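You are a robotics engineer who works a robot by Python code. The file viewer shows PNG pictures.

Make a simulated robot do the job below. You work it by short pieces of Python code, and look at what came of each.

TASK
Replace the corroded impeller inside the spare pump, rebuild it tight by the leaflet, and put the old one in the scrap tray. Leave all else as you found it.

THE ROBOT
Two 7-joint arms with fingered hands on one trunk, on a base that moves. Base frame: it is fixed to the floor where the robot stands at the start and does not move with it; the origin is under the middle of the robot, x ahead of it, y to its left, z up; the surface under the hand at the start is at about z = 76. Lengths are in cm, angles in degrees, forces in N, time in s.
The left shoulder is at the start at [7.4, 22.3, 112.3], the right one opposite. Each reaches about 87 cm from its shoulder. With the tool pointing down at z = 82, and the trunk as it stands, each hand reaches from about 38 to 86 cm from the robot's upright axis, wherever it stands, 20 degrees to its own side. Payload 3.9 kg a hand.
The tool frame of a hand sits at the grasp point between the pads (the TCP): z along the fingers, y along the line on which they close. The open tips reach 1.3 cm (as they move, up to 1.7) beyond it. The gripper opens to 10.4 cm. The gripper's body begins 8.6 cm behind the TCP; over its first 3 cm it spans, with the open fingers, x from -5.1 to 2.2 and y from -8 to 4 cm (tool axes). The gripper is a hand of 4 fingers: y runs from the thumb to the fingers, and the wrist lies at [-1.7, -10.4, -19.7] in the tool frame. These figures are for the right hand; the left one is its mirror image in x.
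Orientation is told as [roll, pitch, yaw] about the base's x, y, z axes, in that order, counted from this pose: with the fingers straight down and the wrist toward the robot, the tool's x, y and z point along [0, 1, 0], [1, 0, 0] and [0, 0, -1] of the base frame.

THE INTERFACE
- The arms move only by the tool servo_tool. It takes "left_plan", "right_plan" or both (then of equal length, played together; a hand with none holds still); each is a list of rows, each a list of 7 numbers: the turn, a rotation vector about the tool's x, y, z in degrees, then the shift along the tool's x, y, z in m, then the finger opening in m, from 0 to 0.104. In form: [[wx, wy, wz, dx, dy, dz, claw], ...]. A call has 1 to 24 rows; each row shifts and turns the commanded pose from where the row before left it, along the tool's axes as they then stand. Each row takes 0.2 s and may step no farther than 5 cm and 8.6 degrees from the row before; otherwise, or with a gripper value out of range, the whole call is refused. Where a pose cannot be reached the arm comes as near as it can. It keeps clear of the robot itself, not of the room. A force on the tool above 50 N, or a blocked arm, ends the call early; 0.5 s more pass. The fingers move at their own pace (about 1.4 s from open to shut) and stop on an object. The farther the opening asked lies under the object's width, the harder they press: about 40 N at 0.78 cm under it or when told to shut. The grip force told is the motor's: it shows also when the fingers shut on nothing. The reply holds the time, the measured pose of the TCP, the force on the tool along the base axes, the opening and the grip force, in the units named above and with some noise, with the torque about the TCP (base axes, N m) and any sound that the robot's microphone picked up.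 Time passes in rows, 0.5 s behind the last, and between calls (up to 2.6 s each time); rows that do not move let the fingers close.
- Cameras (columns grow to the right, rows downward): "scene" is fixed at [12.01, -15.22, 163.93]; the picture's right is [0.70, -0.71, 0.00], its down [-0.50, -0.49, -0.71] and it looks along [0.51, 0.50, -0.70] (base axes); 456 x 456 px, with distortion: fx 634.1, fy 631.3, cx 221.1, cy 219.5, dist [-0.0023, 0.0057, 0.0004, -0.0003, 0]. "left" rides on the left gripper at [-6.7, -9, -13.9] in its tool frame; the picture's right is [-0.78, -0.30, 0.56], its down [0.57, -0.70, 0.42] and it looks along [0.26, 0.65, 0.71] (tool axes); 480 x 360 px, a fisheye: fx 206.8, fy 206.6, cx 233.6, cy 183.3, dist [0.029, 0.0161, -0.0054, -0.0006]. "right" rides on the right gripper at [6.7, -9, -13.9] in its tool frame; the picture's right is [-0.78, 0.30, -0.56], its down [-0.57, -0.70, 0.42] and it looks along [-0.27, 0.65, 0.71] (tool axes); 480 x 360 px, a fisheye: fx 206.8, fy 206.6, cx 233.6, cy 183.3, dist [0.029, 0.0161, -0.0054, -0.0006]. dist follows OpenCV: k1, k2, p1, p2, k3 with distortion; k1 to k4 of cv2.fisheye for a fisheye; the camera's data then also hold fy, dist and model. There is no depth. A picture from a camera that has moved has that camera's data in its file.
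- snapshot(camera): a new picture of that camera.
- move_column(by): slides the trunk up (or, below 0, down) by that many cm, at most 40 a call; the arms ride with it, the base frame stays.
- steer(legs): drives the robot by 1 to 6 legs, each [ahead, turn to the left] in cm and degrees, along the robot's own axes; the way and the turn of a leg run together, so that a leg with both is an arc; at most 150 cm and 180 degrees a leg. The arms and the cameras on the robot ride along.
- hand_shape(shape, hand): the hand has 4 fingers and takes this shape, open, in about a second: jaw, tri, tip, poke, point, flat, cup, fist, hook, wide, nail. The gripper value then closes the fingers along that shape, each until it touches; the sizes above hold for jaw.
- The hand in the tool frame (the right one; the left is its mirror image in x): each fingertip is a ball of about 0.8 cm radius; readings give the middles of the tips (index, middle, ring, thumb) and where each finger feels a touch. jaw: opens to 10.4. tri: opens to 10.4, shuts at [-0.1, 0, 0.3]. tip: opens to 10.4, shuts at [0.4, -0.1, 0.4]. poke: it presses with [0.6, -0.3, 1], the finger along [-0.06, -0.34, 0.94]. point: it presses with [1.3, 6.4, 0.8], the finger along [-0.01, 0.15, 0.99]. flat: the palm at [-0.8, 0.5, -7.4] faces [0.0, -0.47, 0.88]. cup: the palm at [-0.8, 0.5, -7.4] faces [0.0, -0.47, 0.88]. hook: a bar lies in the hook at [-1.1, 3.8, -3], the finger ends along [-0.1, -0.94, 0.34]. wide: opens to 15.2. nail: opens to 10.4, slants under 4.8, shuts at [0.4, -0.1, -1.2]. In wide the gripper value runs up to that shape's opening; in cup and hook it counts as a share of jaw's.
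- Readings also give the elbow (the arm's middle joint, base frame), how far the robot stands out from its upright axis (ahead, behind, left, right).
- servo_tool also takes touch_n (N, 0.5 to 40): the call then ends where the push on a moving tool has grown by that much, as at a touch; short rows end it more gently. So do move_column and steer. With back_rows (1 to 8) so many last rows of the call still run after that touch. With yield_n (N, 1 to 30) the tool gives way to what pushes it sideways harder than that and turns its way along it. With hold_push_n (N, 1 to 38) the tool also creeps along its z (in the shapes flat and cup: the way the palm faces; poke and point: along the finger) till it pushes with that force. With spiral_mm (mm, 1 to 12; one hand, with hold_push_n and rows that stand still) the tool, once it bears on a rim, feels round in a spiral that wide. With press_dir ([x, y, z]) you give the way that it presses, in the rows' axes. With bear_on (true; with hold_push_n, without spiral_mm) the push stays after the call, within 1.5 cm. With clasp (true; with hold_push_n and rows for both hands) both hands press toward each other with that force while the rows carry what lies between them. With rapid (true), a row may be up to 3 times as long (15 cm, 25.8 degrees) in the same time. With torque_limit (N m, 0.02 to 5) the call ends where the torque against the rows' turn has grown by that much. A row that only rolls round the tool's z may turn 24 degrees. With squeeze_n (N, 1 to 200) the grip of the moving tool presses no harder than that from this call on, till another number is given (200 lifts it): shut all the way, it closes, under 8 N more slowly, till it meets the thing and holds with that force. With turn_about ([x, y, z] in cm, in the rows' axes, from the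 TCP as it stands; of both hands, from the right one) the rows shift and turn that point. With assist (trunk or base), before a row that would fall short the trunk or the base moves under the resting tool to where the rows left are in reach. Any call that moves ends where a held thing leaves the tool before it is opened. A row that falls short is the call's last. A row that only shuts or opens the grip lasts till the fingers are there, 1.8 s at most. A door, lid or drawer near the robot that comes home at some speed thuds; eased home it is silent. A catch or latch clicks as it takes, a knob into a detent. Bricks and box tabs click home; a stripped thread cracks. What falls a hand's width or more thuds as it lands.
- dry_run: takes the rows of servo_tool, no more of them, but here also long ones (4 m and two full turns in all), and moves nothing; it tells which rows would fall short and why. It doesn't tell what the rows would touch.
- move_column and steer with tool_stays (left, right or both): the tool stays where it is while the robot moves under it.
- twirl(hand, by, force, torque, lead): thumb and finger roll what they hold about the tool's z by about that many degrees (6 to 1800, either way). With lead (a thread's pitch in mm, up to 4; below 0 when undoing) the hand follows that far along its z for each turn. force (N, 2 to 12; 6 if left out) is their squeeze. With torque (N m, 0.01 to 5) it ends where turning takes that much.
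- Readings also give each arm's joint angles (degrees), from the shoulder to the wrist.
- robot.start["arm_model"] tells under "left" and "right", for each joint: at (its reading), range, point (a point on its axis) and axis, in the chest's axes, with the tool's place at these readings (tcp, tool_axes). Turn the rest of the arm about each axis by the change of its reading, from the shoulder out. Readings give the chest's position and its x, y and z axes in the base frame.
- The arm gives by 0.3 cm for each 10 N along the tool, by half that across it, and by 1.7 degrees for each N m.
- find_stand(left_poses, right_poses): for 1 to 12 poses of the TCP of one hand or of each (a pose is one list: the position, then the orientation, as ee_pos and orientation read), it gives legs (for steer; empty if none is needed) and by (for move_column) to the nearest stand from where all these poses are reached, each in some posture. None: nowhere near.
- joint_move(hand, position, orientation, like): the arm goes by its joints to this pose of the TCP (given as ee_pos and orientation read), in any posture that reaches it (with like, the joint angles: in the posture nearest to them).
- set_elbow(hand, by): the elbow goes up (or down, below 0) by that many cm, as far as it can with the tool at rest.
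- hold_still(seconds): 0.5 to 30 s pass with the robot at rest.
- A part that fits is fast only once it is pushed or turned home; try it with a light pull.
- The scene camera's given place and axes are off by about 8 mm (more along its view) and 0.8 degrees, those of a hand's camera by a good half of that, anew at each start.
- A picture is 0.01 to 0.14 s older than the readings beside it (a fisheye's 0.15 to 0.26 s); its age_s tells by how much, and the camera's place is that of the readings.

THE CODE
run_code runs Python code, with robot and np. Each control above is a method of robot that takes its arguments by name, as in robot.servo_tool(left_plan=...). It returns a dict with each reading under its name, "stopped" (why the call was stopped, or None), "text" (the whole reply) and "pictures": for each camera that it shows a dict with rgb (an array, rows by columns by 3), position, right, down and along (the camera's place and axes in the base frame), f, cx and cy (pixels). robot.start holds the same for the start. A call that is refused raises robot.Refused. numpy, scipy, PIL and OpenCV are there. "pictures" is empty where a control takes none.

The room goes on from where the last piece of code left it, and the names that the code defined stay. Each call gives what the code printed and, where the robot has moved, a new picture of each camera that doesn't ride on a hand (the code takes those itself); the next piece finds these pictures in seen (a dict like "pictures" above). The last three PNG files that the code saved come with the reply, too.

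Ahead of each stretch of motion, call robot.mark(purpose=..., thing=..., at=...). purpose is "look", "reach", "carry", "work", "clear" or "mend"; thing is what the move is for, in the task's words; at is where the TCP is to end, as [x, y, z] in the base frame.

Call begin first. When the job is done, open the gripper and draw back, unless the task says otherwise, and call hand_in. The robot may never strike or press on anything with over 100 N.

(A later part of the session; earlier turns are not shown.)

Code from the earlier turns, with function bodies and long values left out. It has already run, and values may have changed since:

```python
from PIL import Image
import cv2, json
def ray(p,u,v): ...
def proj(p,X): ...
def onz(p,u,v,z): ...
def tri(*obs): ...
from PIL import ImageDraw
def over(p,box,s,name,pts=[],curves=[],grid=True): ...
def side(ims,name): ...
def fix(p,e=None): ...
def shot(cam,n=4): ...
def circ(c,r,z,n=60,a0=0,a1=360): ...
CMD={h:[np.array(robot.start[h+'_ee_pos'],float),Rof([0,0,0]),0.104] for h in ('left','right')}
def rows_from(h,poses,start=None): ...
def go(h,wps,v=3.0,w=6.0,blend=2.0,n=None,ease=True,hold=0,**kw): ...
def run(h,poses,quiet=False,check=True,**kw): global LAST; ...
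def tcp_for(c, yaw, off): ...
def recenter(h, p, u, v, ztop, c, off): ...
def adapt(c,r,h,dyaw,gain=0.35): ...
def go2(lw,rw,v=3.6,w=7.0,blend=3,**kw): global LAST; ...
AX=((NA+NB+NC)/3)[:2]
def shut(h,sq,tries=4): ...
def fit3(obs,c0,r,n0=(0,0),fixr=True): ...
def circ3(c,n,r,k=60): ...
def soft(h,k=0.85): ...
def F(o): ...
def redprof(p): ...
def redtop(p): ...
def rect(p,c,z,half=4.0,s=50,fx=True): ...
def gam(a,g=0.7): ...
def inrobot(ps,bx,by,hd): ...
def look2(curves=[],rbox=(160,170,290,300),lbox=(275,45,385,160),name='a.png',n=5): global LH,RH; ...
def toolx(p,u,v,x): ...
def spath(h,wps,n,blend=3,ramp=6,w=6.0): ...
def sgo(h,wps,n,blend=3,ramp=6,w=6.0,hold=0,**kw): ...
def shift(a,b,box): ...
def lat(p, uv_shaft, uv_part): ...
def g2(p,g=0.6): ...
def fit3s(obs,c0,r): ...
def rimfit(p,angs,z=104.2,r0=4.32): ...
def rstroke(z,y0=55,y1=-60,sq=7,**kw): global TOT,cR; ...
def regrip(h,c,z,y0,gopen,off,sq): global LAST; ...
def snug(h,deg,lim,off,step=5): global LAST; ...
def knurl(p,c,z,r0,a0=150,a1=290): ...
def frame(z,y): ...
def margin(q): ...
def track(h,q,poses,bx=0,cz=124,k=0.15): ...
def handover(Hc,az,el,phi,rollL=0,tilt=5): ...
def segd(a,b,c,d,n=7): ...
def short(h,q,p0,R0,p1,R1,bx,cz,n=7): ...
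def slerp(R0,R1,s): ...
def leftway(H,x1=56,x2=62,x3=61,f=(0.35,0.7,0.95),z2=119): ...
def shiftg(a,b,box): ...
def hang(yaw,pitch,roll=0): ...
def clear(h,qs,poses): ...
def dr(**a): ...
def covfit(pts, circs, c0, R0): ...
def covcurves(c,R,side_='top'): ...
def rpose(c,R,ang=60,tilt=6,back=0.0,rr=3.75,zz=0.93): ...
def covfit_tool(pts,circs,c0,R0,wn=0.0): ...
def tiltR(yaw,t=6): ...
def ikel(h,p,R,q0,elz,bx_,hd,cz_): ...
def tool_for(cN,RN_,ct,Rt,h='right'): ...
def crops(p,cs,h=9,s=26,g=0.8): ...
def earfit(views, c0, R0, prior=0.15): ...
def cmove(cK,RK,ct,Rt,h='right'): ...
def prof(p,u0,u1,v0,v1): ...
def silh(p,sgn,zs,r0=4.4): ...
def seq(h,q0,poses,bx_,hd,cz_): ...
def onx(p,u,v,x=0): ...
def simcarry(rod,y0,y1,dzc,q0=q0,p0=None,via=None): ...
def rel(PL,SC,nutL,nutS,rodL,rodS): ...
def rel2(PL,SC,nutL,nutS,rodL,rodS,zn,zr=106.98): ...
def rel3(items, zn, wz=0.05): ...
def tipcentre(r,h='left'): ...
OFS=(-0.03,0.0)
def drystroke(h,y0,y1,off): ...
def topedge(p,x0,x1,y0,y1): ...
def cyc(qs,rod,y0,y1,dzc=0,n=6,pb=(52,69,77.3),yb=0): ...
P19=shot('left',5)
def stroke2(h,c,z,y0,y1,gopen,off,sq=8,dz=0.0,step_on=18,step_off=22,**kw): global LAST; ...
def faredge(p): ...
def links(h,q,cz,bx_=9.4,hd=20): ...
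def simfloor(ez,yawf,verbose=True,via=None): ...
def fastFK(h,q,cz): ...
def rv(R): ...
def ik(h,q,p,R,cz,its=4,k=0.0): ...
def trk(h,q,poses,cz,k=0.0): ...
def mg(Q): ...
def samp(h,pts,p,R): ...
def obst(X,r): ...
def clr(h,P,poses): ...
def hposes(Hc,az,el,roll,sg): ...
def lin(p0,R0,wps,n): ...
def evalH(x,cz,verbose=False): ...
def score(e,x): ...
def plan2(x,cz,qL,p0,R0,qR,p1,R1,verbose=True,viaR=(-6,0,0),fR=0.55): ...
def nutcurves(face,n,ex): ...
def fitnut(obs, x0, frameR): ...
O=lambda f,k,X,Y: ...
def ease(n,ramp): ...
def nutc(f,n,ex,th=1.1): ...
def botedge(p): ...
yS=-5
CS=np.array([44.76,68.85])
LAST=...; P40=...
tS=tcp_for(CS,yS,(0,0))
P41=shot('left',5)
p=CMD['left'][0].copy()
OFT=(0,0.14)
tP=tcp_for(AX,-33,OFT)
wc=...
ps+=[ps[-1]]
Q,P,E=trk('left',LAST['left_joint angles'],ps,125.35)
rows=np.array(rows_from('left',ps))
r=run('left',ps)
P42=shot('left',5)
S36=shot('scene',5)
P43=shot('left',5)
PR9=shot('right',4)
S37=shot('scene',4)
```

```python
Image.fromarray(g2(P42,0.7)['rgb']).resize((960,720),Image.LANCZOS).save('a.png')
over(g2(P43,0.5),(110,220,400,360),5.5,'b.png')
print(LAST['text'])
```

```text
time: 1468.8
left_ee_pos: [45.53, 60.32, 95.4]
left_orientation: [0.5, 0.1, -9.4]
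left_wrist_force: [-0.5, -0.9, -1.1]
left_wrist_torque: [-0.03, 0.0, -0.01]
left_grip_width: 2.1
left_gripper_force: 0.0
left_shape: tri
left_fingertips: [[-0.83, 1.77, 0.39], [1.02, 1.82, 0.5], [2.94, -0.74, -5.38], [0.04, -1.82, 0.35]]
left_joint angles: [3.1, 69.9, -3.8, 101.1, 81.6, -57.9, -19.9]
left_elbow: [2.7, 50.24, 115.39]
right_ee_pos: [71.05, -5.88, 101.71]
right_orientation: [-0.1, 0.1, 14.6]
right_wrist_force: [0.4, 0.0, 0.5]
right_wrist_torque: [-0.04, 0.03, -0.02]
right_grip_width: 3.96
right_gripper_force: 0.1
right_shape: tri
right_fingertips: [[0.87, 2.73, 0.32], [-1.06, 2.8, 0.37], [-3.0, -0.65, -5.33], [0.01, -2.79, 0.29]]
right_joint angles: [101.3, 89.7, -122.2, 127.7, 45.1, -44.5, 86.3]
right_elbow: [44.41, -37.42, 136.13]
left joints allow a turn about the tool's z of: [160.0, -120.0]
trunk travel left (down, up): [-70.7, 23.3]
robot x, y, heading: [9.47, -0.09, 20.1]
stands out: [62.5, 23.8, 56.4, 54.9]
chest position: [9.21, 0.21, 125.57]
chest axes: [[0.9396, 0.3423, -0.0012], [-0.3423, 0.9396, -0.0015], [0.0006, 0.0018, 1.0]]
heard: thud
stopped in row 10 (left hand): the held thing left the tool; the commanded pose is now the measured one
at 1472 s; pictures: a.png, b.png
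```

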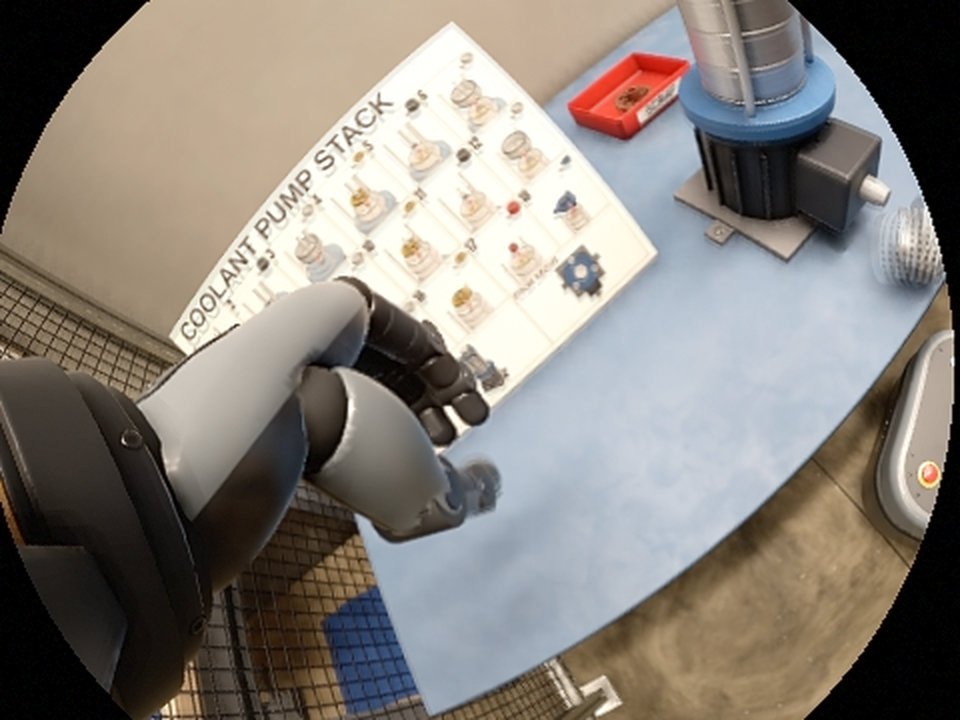

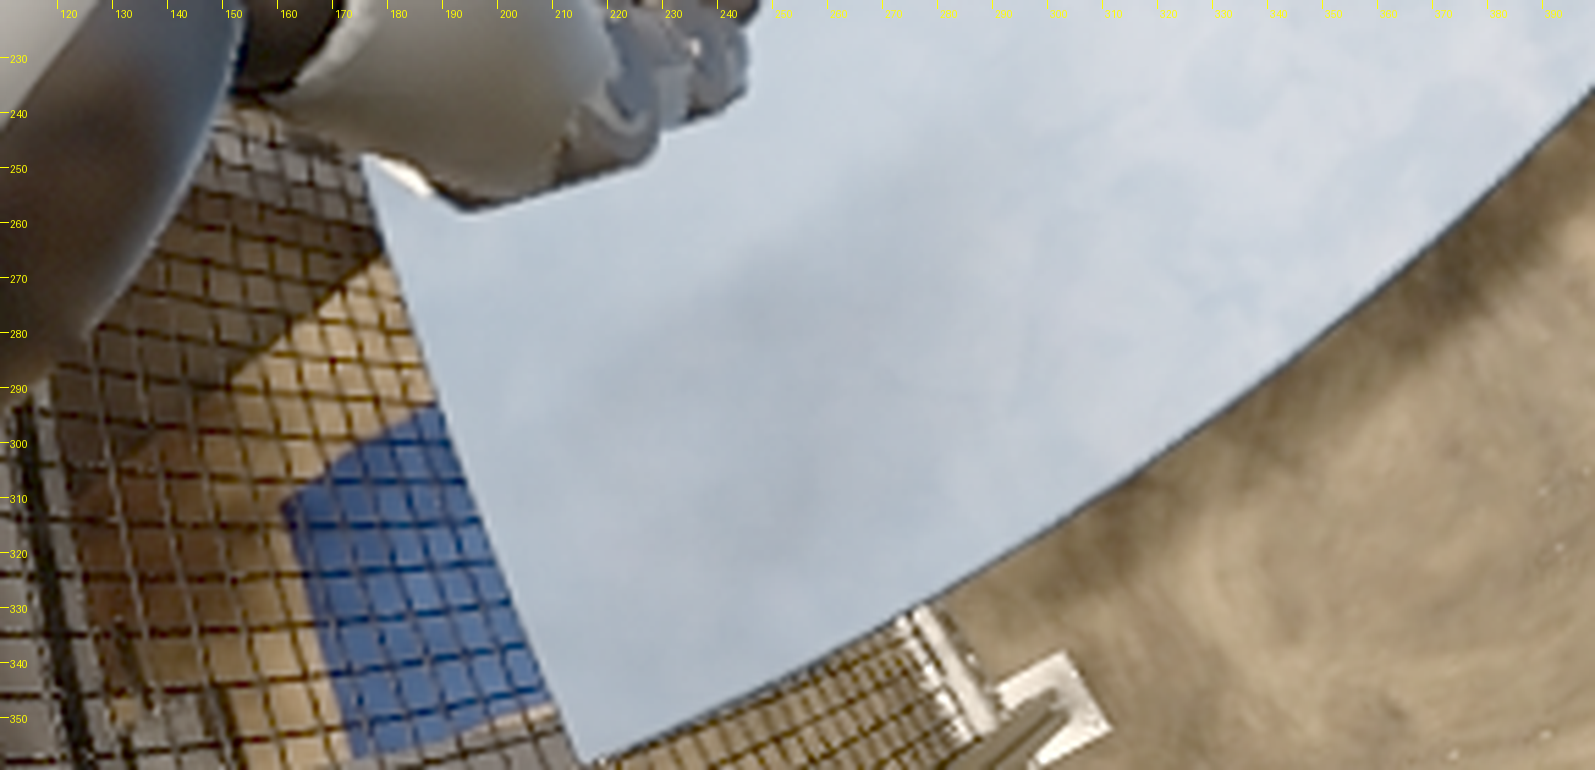

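```python
o,d=ray(fix(P42),457,122); print(o,d,[np.round(o+d*s,1) for s in (33,38,43)],P42.get('age_s'),S36.get('age_s'))
side([Image.fromarray(g2(S36,0.7)['rgb']).resize((800,800),Image.LANCZOS),over(g2(P42,0.9),(410,80,480,170),8.8,None)],'a.png')
print([k for k in seen], seen['scene'].get('age_s'))
Image.fromarray(g2(seen['scene'],0.6)['rgb']).resize((912,912),Image.LANCZOS).save('b.png')
```

```text
[ 35.69  54.73 109.76] [ 0.11 -0.69 -0.72] [array([39.3, 32.1, 86. ]), array([39.8, 28.6, 82.5]), array([40.4, 25.2, 78.9])] 0.221 0.108
['scene'] 0.108
at 1472 s; pictures: a.png, b.png
```

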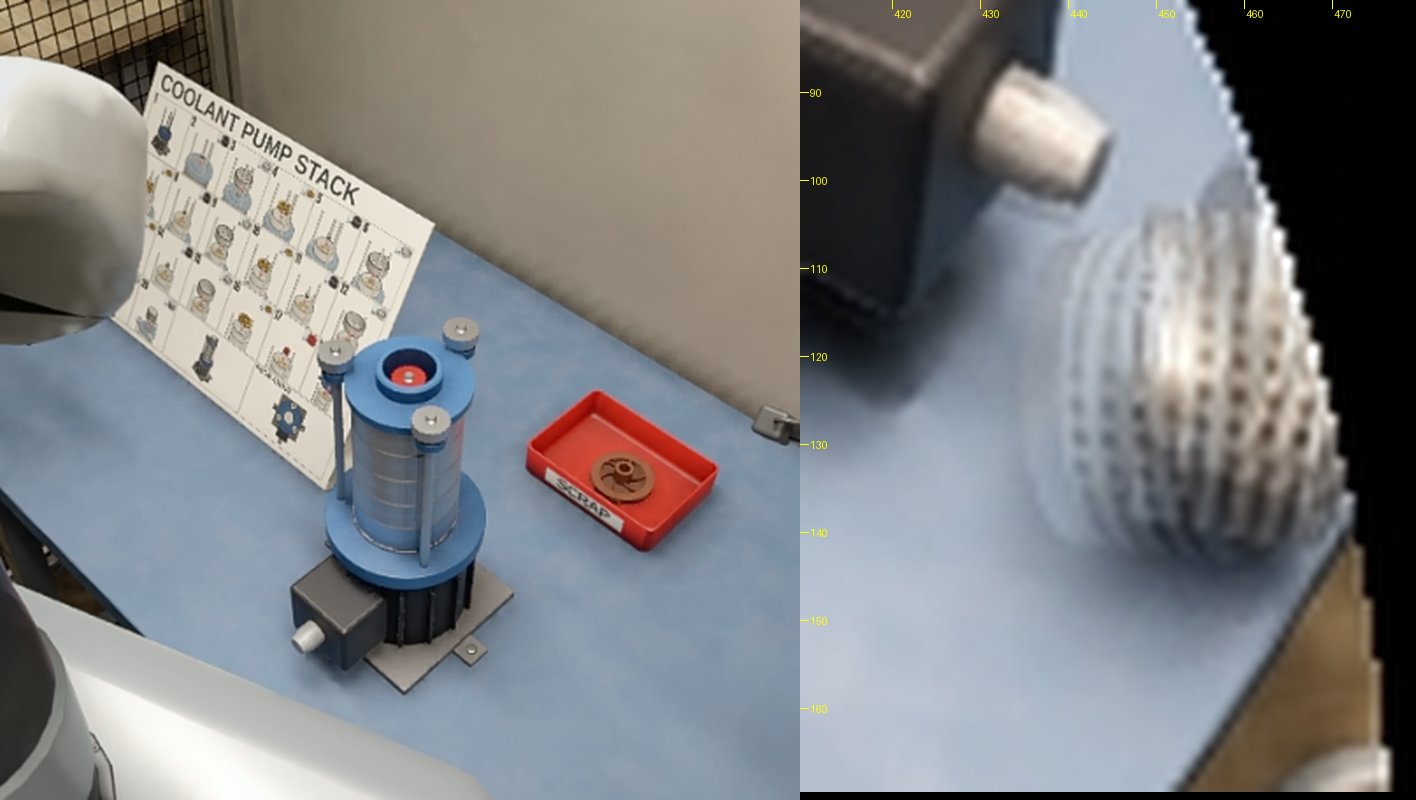

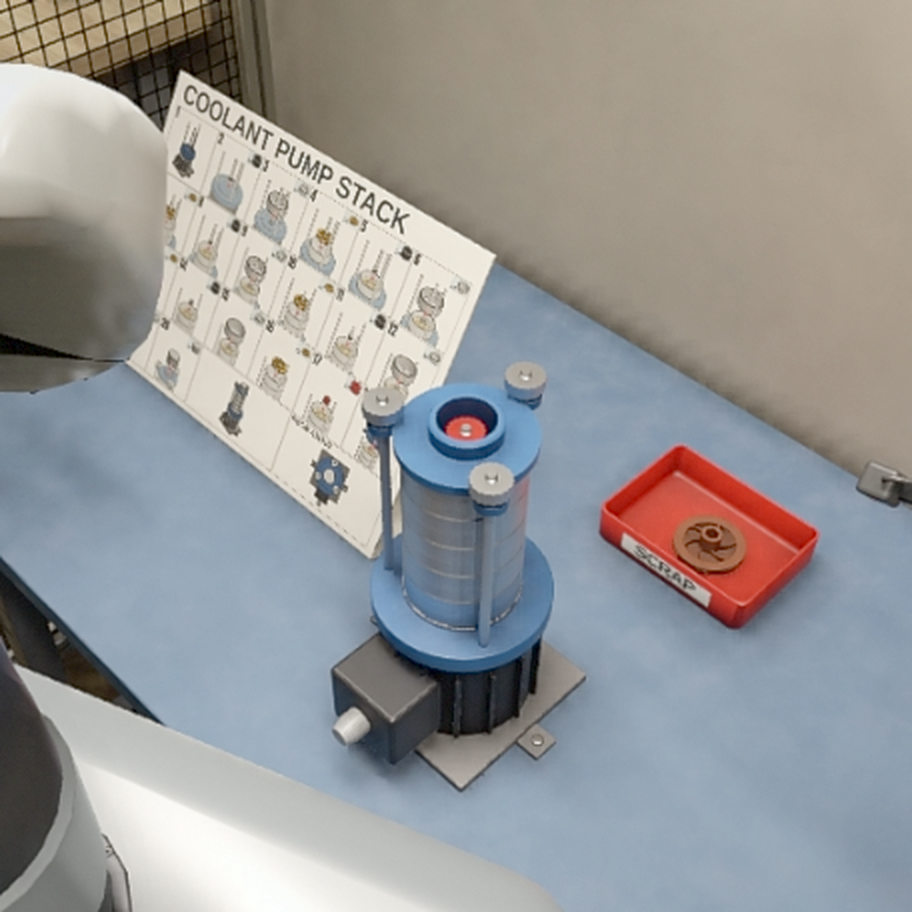

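```python
robot.mark(purpose='look',thing='strainer',at=[43,44,101])
soft('left'); CMD['left'][2]=0.0
r=sgo('left',[([43,44,101],-55,7.5)],11,ramp=3,hold=1)
P44=shot('left',5)
Image.fromarray(g2(P44,0.7)['rgb']).resize((1200,900),Image.LANCZOS).save('a.png')
```

```text
left t 1474.5 stop: None pos [42.83, 43.84, 101.1] ori [-0.1, 0.1, -55.3] F [-1.0, 0.3, -0.1] T [0.01, -0.01, -0.02] w 7.37 gf 0.0 | cmd [ 43.  44. 101.] | settled [ 42.86  43.73 101.07] | q [  6  71  -1 118 102 -77 -46]
at 1475 s; pictures: scene, a.png
```

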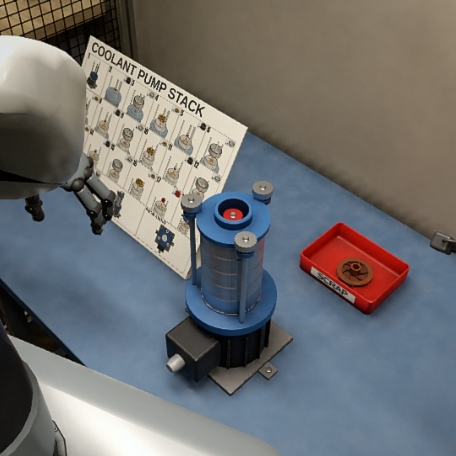

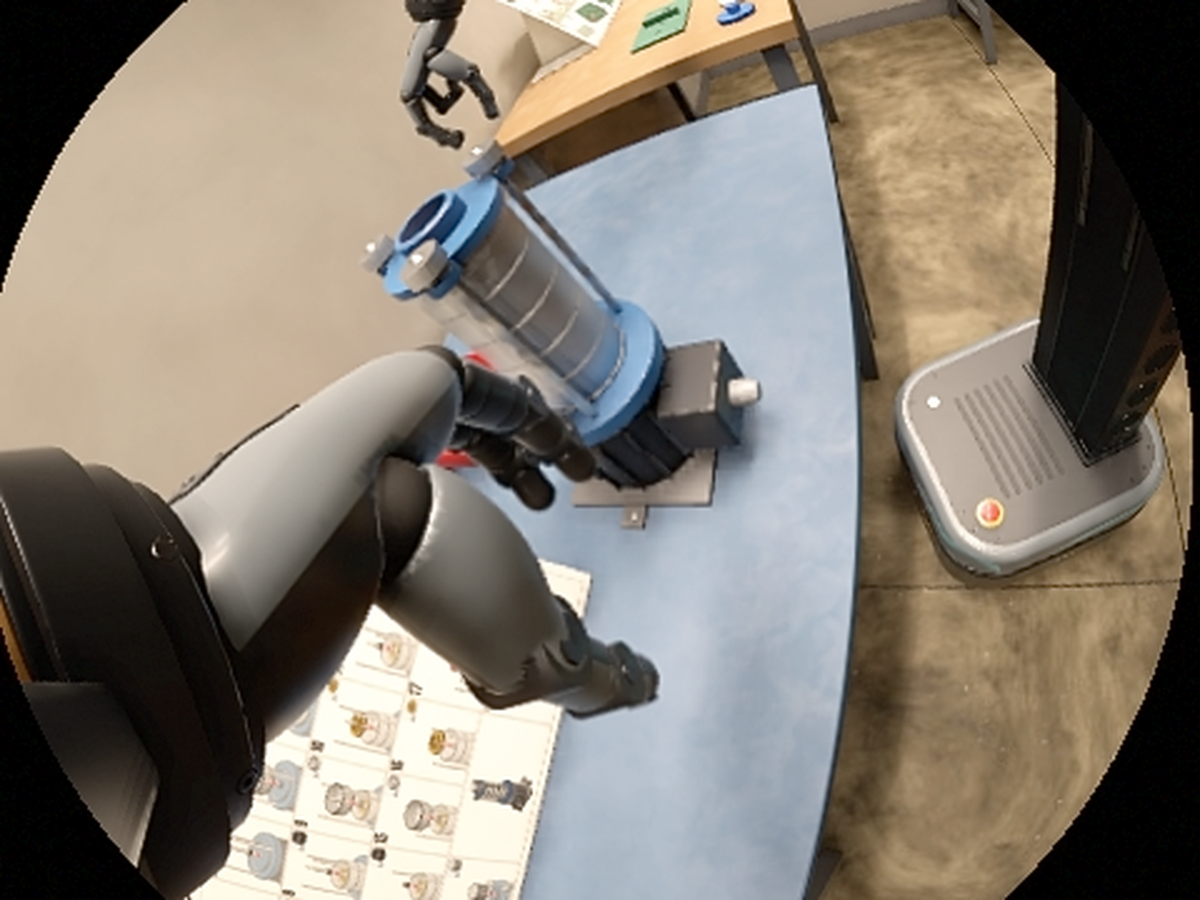

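```python
over(g2(P44,0.6),(240,0,480,160),6.5,'a.png')
PR9=shot('right',5); over(g2(PR9,0.5),(230,230,400,360),7,'b.png')
q=fix(P44)
for uv in [(327,34),(344,150),(350,152),(335,49),(397,25),(380,6),(420,30),(400,100),(470,170),(460,280),(400,355),(345,300)]: print(uv,np.round(onz(q,*uv,76)),np.round(onz(q,*uv,0)))
```

```text
(327, 34) [ 35. -34.  76.] [  41. -190.    0.]
(344, 150) [36. 20. 76.] [ 43. -31.  -0.]
(350, 152) [35. 21. 76.] [ 39. -29.   0.]
(335, 49) [ 34. -21.  76.] [  37. -152.    0.]
(397, 25) [  9. -29.  76.] [ -35. -175.    0.]
(380, 6) [ 10. -49.  76.] [ -34. -233.   -0.]
(420, 30) [  3. -23.  76.] [ -53. -159.    0.]
(400, 100) [21.  8. 76.] [ -2. -67.   0.]
(470, 170) [10. 28. 76.] [-34. -10.  -0.]
(460, 280) [15. 47. 76.] [-19.  47.   0.]
(400, 355) [24. 59. 76.] [ 8. 83.  0.]
(345, 300) [35. 51. 76.] [40. 57.  0.]
at 1477 s; pictures: a.png, b.png
```

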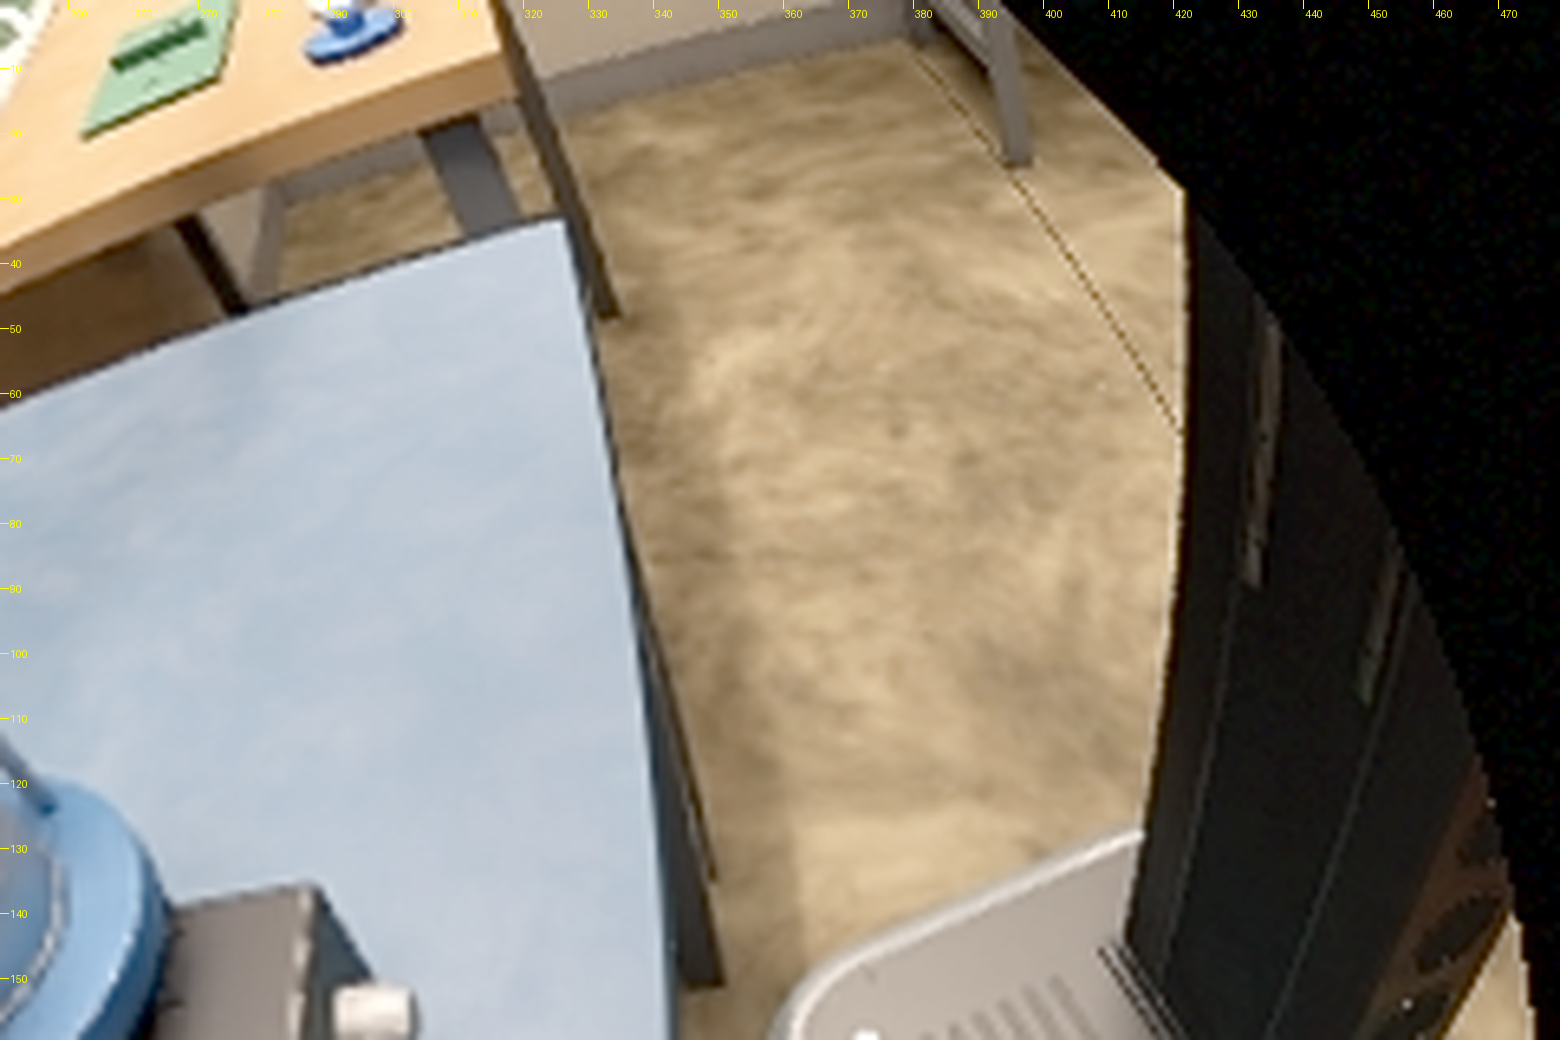

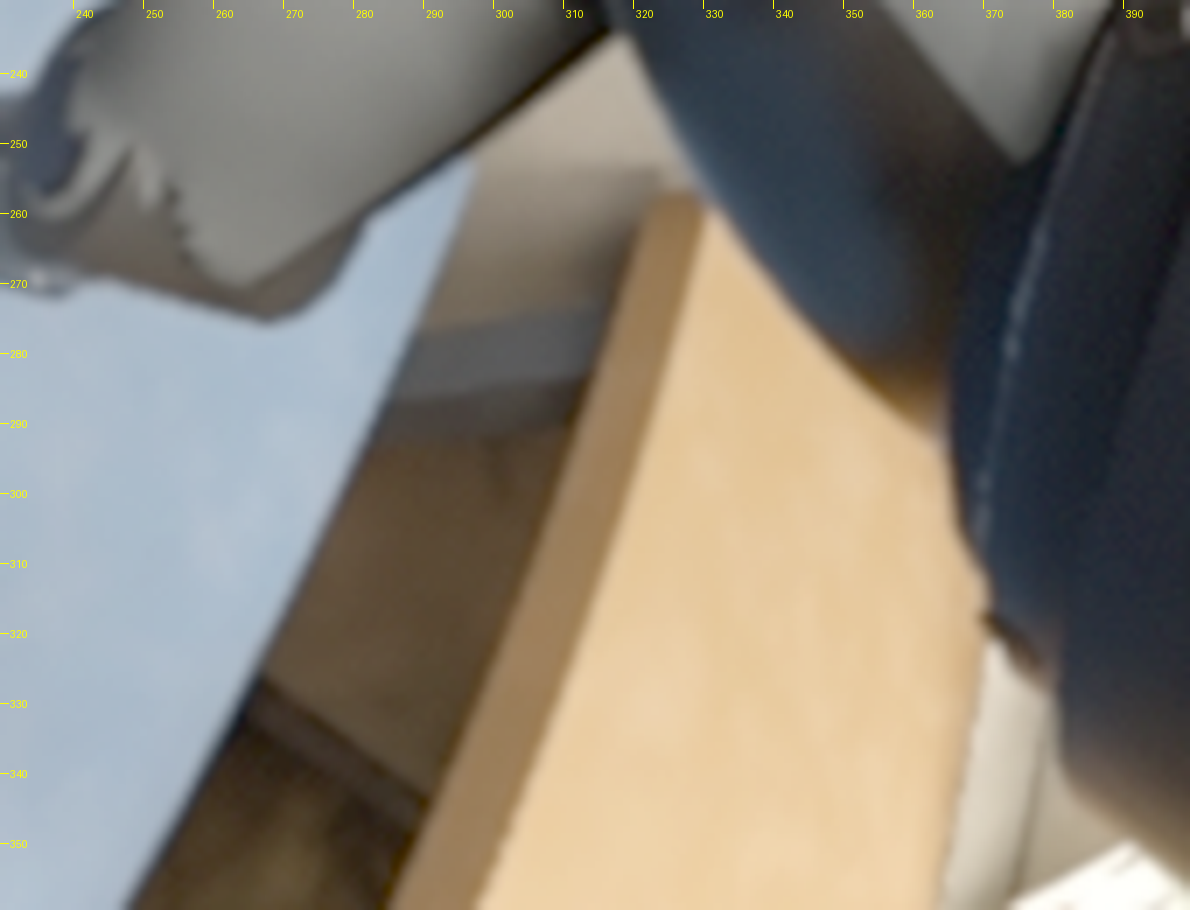

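```python
over(g2(P19,0.7),(190,0,400,120),7,'a.png')
over(g2(P44,0.7),(150,0,340,90),7,'b.png')
```

```text
at 1477 s; pictures: a.png, b.png
```

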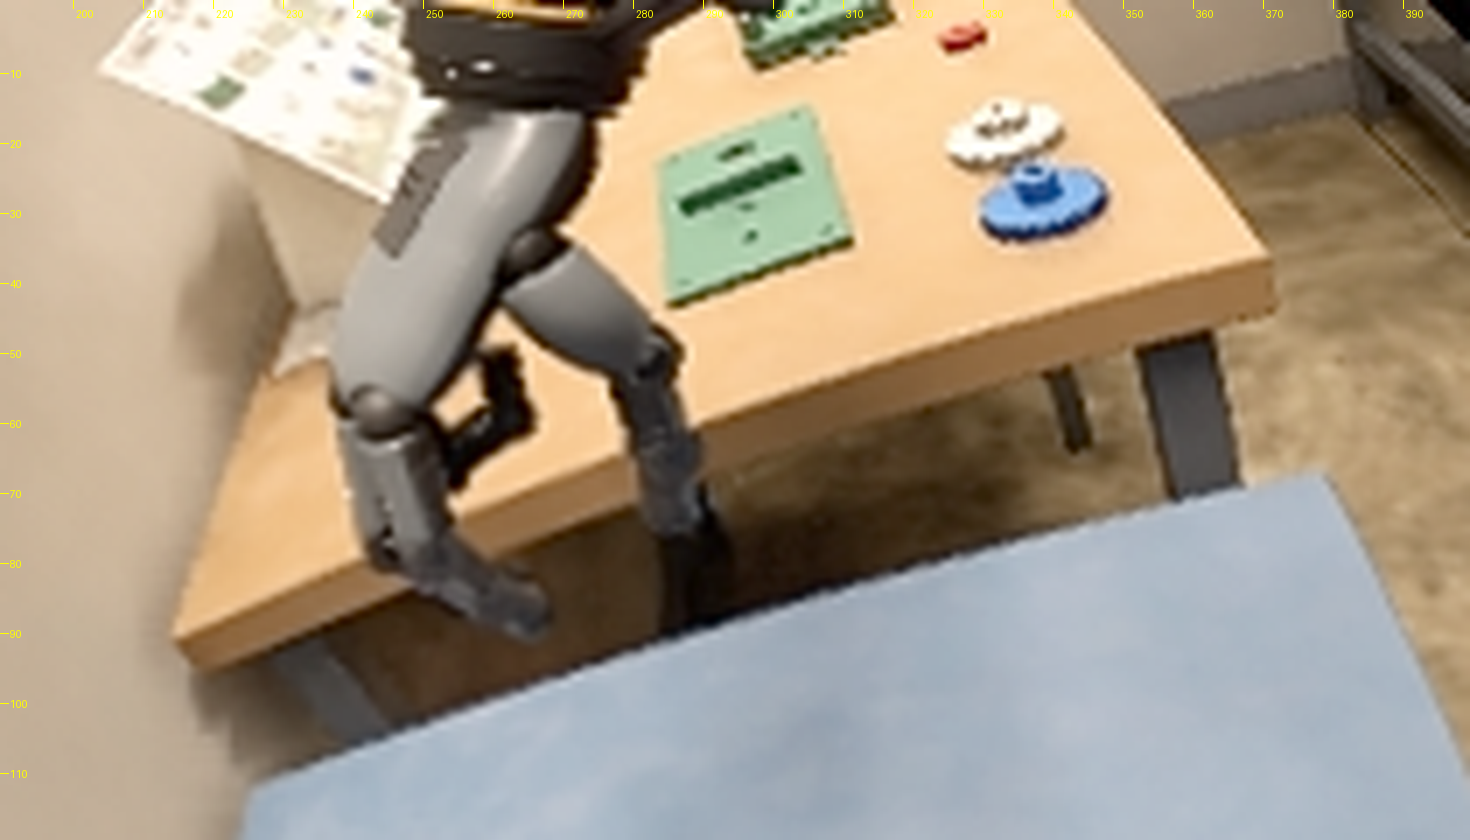

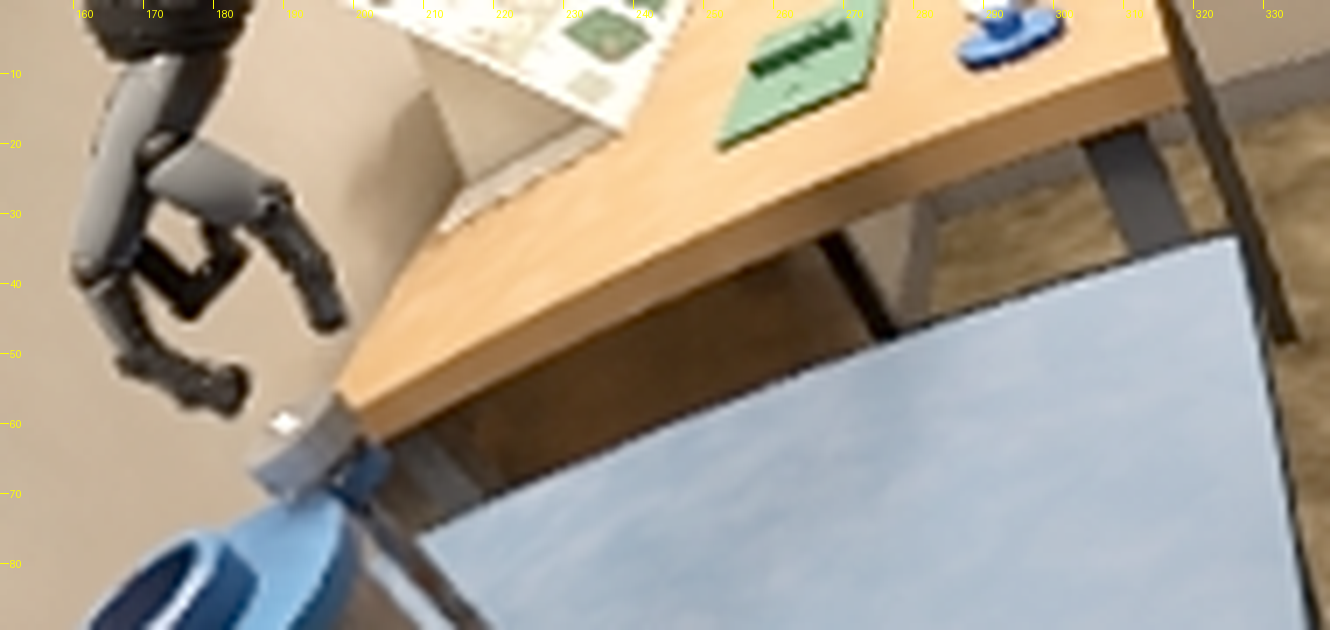

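```python
a_,b_=fix(P19),fix(P44)
print('corner',tri((a_,371,36.3),(b_,316.5,7)),'gear',tri((a_,339,28),(b_,294,5)),'plate',tri((a_,285,43),(b_,252,21)),'foot',tri((a_,228.5,53),(b_,212,32.5)),'back corner',tri((a_,214.5,90.5),(fix(PR9),330.5,257)))
print('blue bench right end',onz(a_,379,67.5,76),onz(a_,226,112,76))
soft('right'); qr=np.array(LAST['right_joint angles']); print(qr,CMD['right'][0])
def tryR(wr,n=24,cz=125.35,q=None):
    ps=spath('right',wr,n,blend=6,ramp=4); Q,P,E=trk('right',qr if q is None else q,ps,cz)
    print('margin',mg(Q).round(),round(E,2),np.round(Q[[n//3,2*n//3,-1]]).astype(int).tolist(),'elbow',np.round(P[[n//3,2*n//3,-1],3]).tolist(),'step',np.abs(np.diff(Q,axis=0)).max().round()); return ps,Q,P
for yf in (0,-30,-60):
    tryR([([66,-35,104],-15,7.5),([45,-60,103],-35 if yf<0 else -20,7.5),([18,-64,92],yf,7.5)])
```

```text
corner (array([ 35.59, -39.11,  85.85]), [0.08, 0.08]) gear (array([ 44.34, -49.39,  86.72]), [0.14, 0.14]) plate (array([ 66.32, -54.3 ,  85.95]), [0.1, 0.1]) foot (array([ 98.09, -72.94,  85.68]), [0.04, 0.04]) back corner (array([ 98.63, -39.94,  85.92]), [0.35, 0.35])
blue bench right end [ 35.78 -34.48  76.  ] [ 99.32 -36.04  76.  ]
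[ 101.3   89.7 -122.2  127.7   45.2  -44.5   86.2] [ 70.9   -5.96 101.96]
margin -46.0 0.01 [[98, 141, -124, 135, 50, -49, 64], [88, 180, -119, 117, 102, -40, -20], [101, 193, -119, 86, 118, -66, -77]] elbow [[21.0, -46.0, 132.0], [4.0, -36.0, 130.0], [1.0, -33.0, 122.0]] step 15.0
margin -52.0 0.01 [[98, 141, -124, 135, 49, -49, 66], [82, 180, -124, 124, 77, -31, 19], [91, 199, -127, 102, 110, -40, -43]] elbow [[21.0, -46.0, 132.0], [3.0, -36.0, 132.0], [-1.0, -29.0, 126.0]] step 15.0
margin -51.0 0.01 [[98, 141, -124, 135, 49, -49, 66], [83, 181, -126, 126, 65, -33, 34], [82, 198, -141, 115, 62, -22, 28]] elbow [[21.0, -46.0, 132.0], [3.0, -35.0, 132.0], [-2.0, -28.0, 129.0]] step 8.0
at 1480 s; pictures: none, as the robot has not moved
```

```python
def elbowto(h,q,ez,cz=125.35):
    q=np.array(q,float); p,R,pts,ws=fastFK(h,q,cz)
    for i in range(400):
        a,Ra,pts,ws=fastFK(h,q,cz)
        if abs(pts[3][2]-ez)<0.3: break
        J=np.vstack([np.cross(ws,a-pts).T,30*ws.T]); n=np.linalg.svd(J)[2][-1]
        dz=fastFK(h,q+n*0.5,cz)[2][3][2]-pts[3][2]; q=q+n*np.sign(dz*(ez-pts[3][2]))*1.0
        q,_,_=ik(h,q,p,R,cz,1)
    return q,pts[3]
for ez in (120,112,106):
    q1,el_=elbowto('right',qr,ez); print('elbow',ez,np.round(q1),np.round(el_))
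    for yf in (-20,-50):
        tryR([([66,-35,104],-15,7.5),([45,-60,103],-35,7.5),([18,-64,92],yf,7.5)],q=q1)
```

```text
elbow 120 [ 29.  77. -38. 126.  44. -69.  64.] [ 43. -40. 120.]
margin -30.0 0.01 [[17, 144, -64, 133, 37, -16, 108], [56, 165, -133, 116, 12, 8, 95], [76, 177, -158, 88, 5, 37, 68]] elbow [[28.0, -37.0, 147.0], [10.0, -37.0, 142.0], [3.0, -35.0, 134.0]] step 25.0
margin -37.0 0.01 [[17, 144, -64, 133, 37, -16, 108], [54, 165, -132, 119, 14, 2, 100], [73, 184, -155, 103, 8, 10, 85]] elbow [[28.0, -37.0, 147.0], [11.0, -37.0, 143.0], [1.0, -32.0, 135.0]] step 25.0
elbow 112 [ 19.  61. -23. 124.  37. -80.  52.] [ 41. -38. 112.]
margin -2.0 0.01 [[-34, 57, 34, 131, 43, -78, 47], [-61, 21, 66, 125, 61, -66, 9], [-68, 6, 71, 105, 90, -64, -44]] elbow [[21.0, -45.0, 114.0], [2.0, -35.0, 113.0], [-3.0, -28.0, 114.0]] step 12.0
margin -1.0 0.01 [[-34, 57, 34, 131, 43, -78, 47], [-60, 20, 64, 127, 54, -67, 18], [-67, -2, 66, 117, 63, -54, -4]] elbow [[21.0, -45.0, 114.0], [2.0, -35.0, 113.0], [-4.0, -25.0, 113.0]] step 10.0
elbow 106 [ 16.  45. -15. 123.  28. -88.  41.] [ 40. -33. 106.]
margin 10.0 0.0 [[-21, 44, 32, 131, 35, -89, 36], [-47, 17, 72, 125, 55, -78, 2], [-56, 3, 82, 106, 81, -74, -45]] elbow [[23.0, -41.0, 107.0], [6.0, -34.0, 107.0], [-0.0, -28.0, 109.0]] step 10.0
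margin 11.0 0.01 [[-21, 44, 32, 131, 35, -89, 36], [-46, 16, 70, 126, 49, -78, 9], [-53, -5, 79, 117, 57, -65, -11]] elbow [[23.0, -41.0, 107.0], [6.0, -33.0, 107.0], [0.0, -24.0, 107.0]] step 7.0
at 1480 s; pictures: none, as the robot has not moved
```

```python
robot.mark(purpose='look',thing='strainer',at=[18,-64,92])
r=robot.set_elbow(hand='right',by=-31); LAST=r; qr=np.array(r['right_joint angles']); print(r['right_elbow'],qr,r['right_ee_pos'],r['stopped'])
ps,Q,P=tryR([([66,-35,104],-15,7.5),([45,-60,103],-30,7.5),([18,-63,94],-25,7.5)],n=24)
rows=np.array(rows_from('right',ps)); print(np.linalg.norm(rows[:,3:6],axis=1).max())
if np.linalg.norm(rows[:,3:6],axis=1).max()>0.0495: ps,Q,P=tryR([([64,-35,104],-15,7.5),([43,-58,103],-30,7.5),([20,-62,95],-25,7.5)],n=28)
d=dr(right_plan=rows_from('right',ps[1::2])); print(d)
if d=='ok' and mg(Q)>4:
    r=run('right',ps)
    PR10=shot('right',5); Image.fromarray(g2(PR10,0.6)['rgb']).resize((1200,900),Image.LANCZOS).save('a.png')
```

```text
[39.61, -33.15, 105.83] [ 15.6  44.2 -14.6 122.9  28.  -88.6  40.8] [70.94, -5.99, 101.86] None
margin 11.0 0.0 [[-21, 43, 32, 131, 34, -90, 35], [-46, 17, 73, 125, 57, -79, -1], [-55, 0, 84, 112, 78, -76, -38]] elbow [[24.0, -40.0, 106.0], [6.0, -34.0, 107.0], [-0.0, -26.0, 109.0]] step 8.0
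0.047673072709889366
ok
right t 1488.2 stop: None pos [17.88, -62.88, 93.84] ori [0.1, -0.2, -25.0] F [0.3, 0.4, 1.0] T [-0.02, 0.02, 0.0] w 7.45 gf 0.0 | cmd [ 18. -63.  94.] | settled [ 17.78 -62.83  93.92] | q [-51  -1  88 112  75 -79 -39]
at 1488 s; pictures: scene, a.png
```

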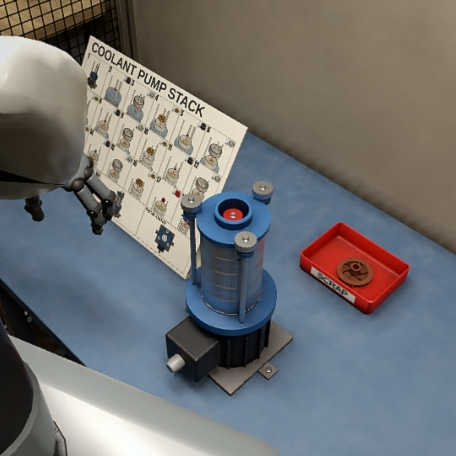

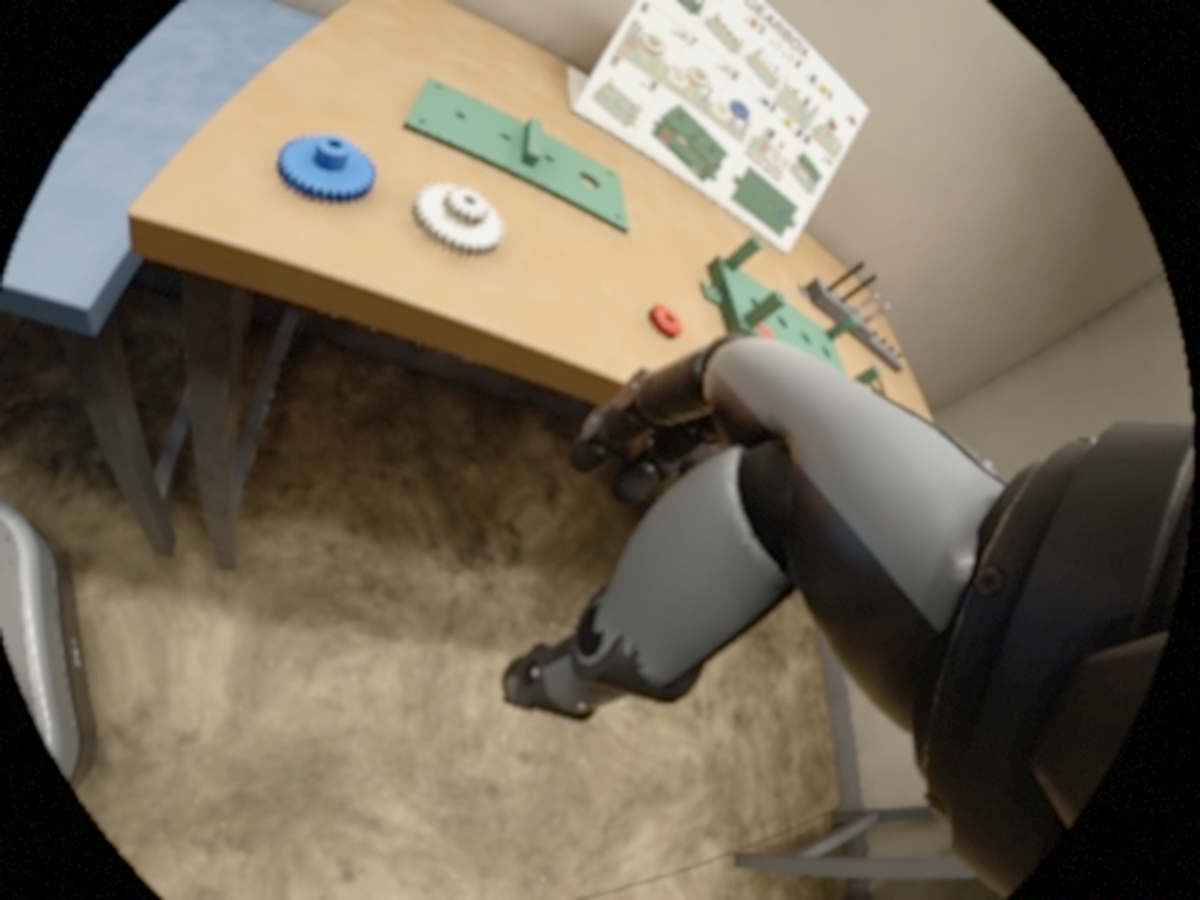

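```python
def floormap(p,x0=-150,x1=110,y0=-240,y1=100,s=2,z=2,g=0.55):
    xs=np.arange(x1,x0,-1/s); ys=np.arange(y1,y0,-1/s); X,Y=np.meshgrid(xs,ys,indexing='ij')
    q=fix(p); Pn=np.stack([X.ravel(),Y.ravel(),np.full(X.size,z)],1); uv=proj(q,Pn)
    front=((Pn-q['position'])@q['along'])>0.2*np.linalg.norm(Pn-q['position'],axis=1); uv[~front]=-9
    im=cv2.remap(g2(p,g)['rgb'],uv[:,0].reshape(X.shape).astype(np.float32),uv[:,1].reshape(X.shape).astype(np.float32),cv2.INTER_LINEAR)
    im=Image.fromarray(im); d=ImageDraw.Draw(im)
    for x in range(-150,111,50):
        if x0<x<x1: d.text((2,(x1-x)*s),'x%d'%x,fill=(255,255,0)); d.line([(0,(x1-x)*s),(6,(x1-x)*s)],fill=(255,255,0))
    for y in range(-200,101,50):
        if y0<y<y1: d.text(((y1-y)*s,2),'y%d'%y,fill=(255,255,0)); d.line([((y1-y)*s,0),((y1-y)*s,6)],fill=(255,255,0))
    return im
side([floormap(PR10,s=2.4),floormap(P44,s=2.4)],'a.png')
over(g2(PR10,0.4),(0,100,260,260),6,'b.png')
```

```text
at 1488 s; pictures: a.png, b.png
```

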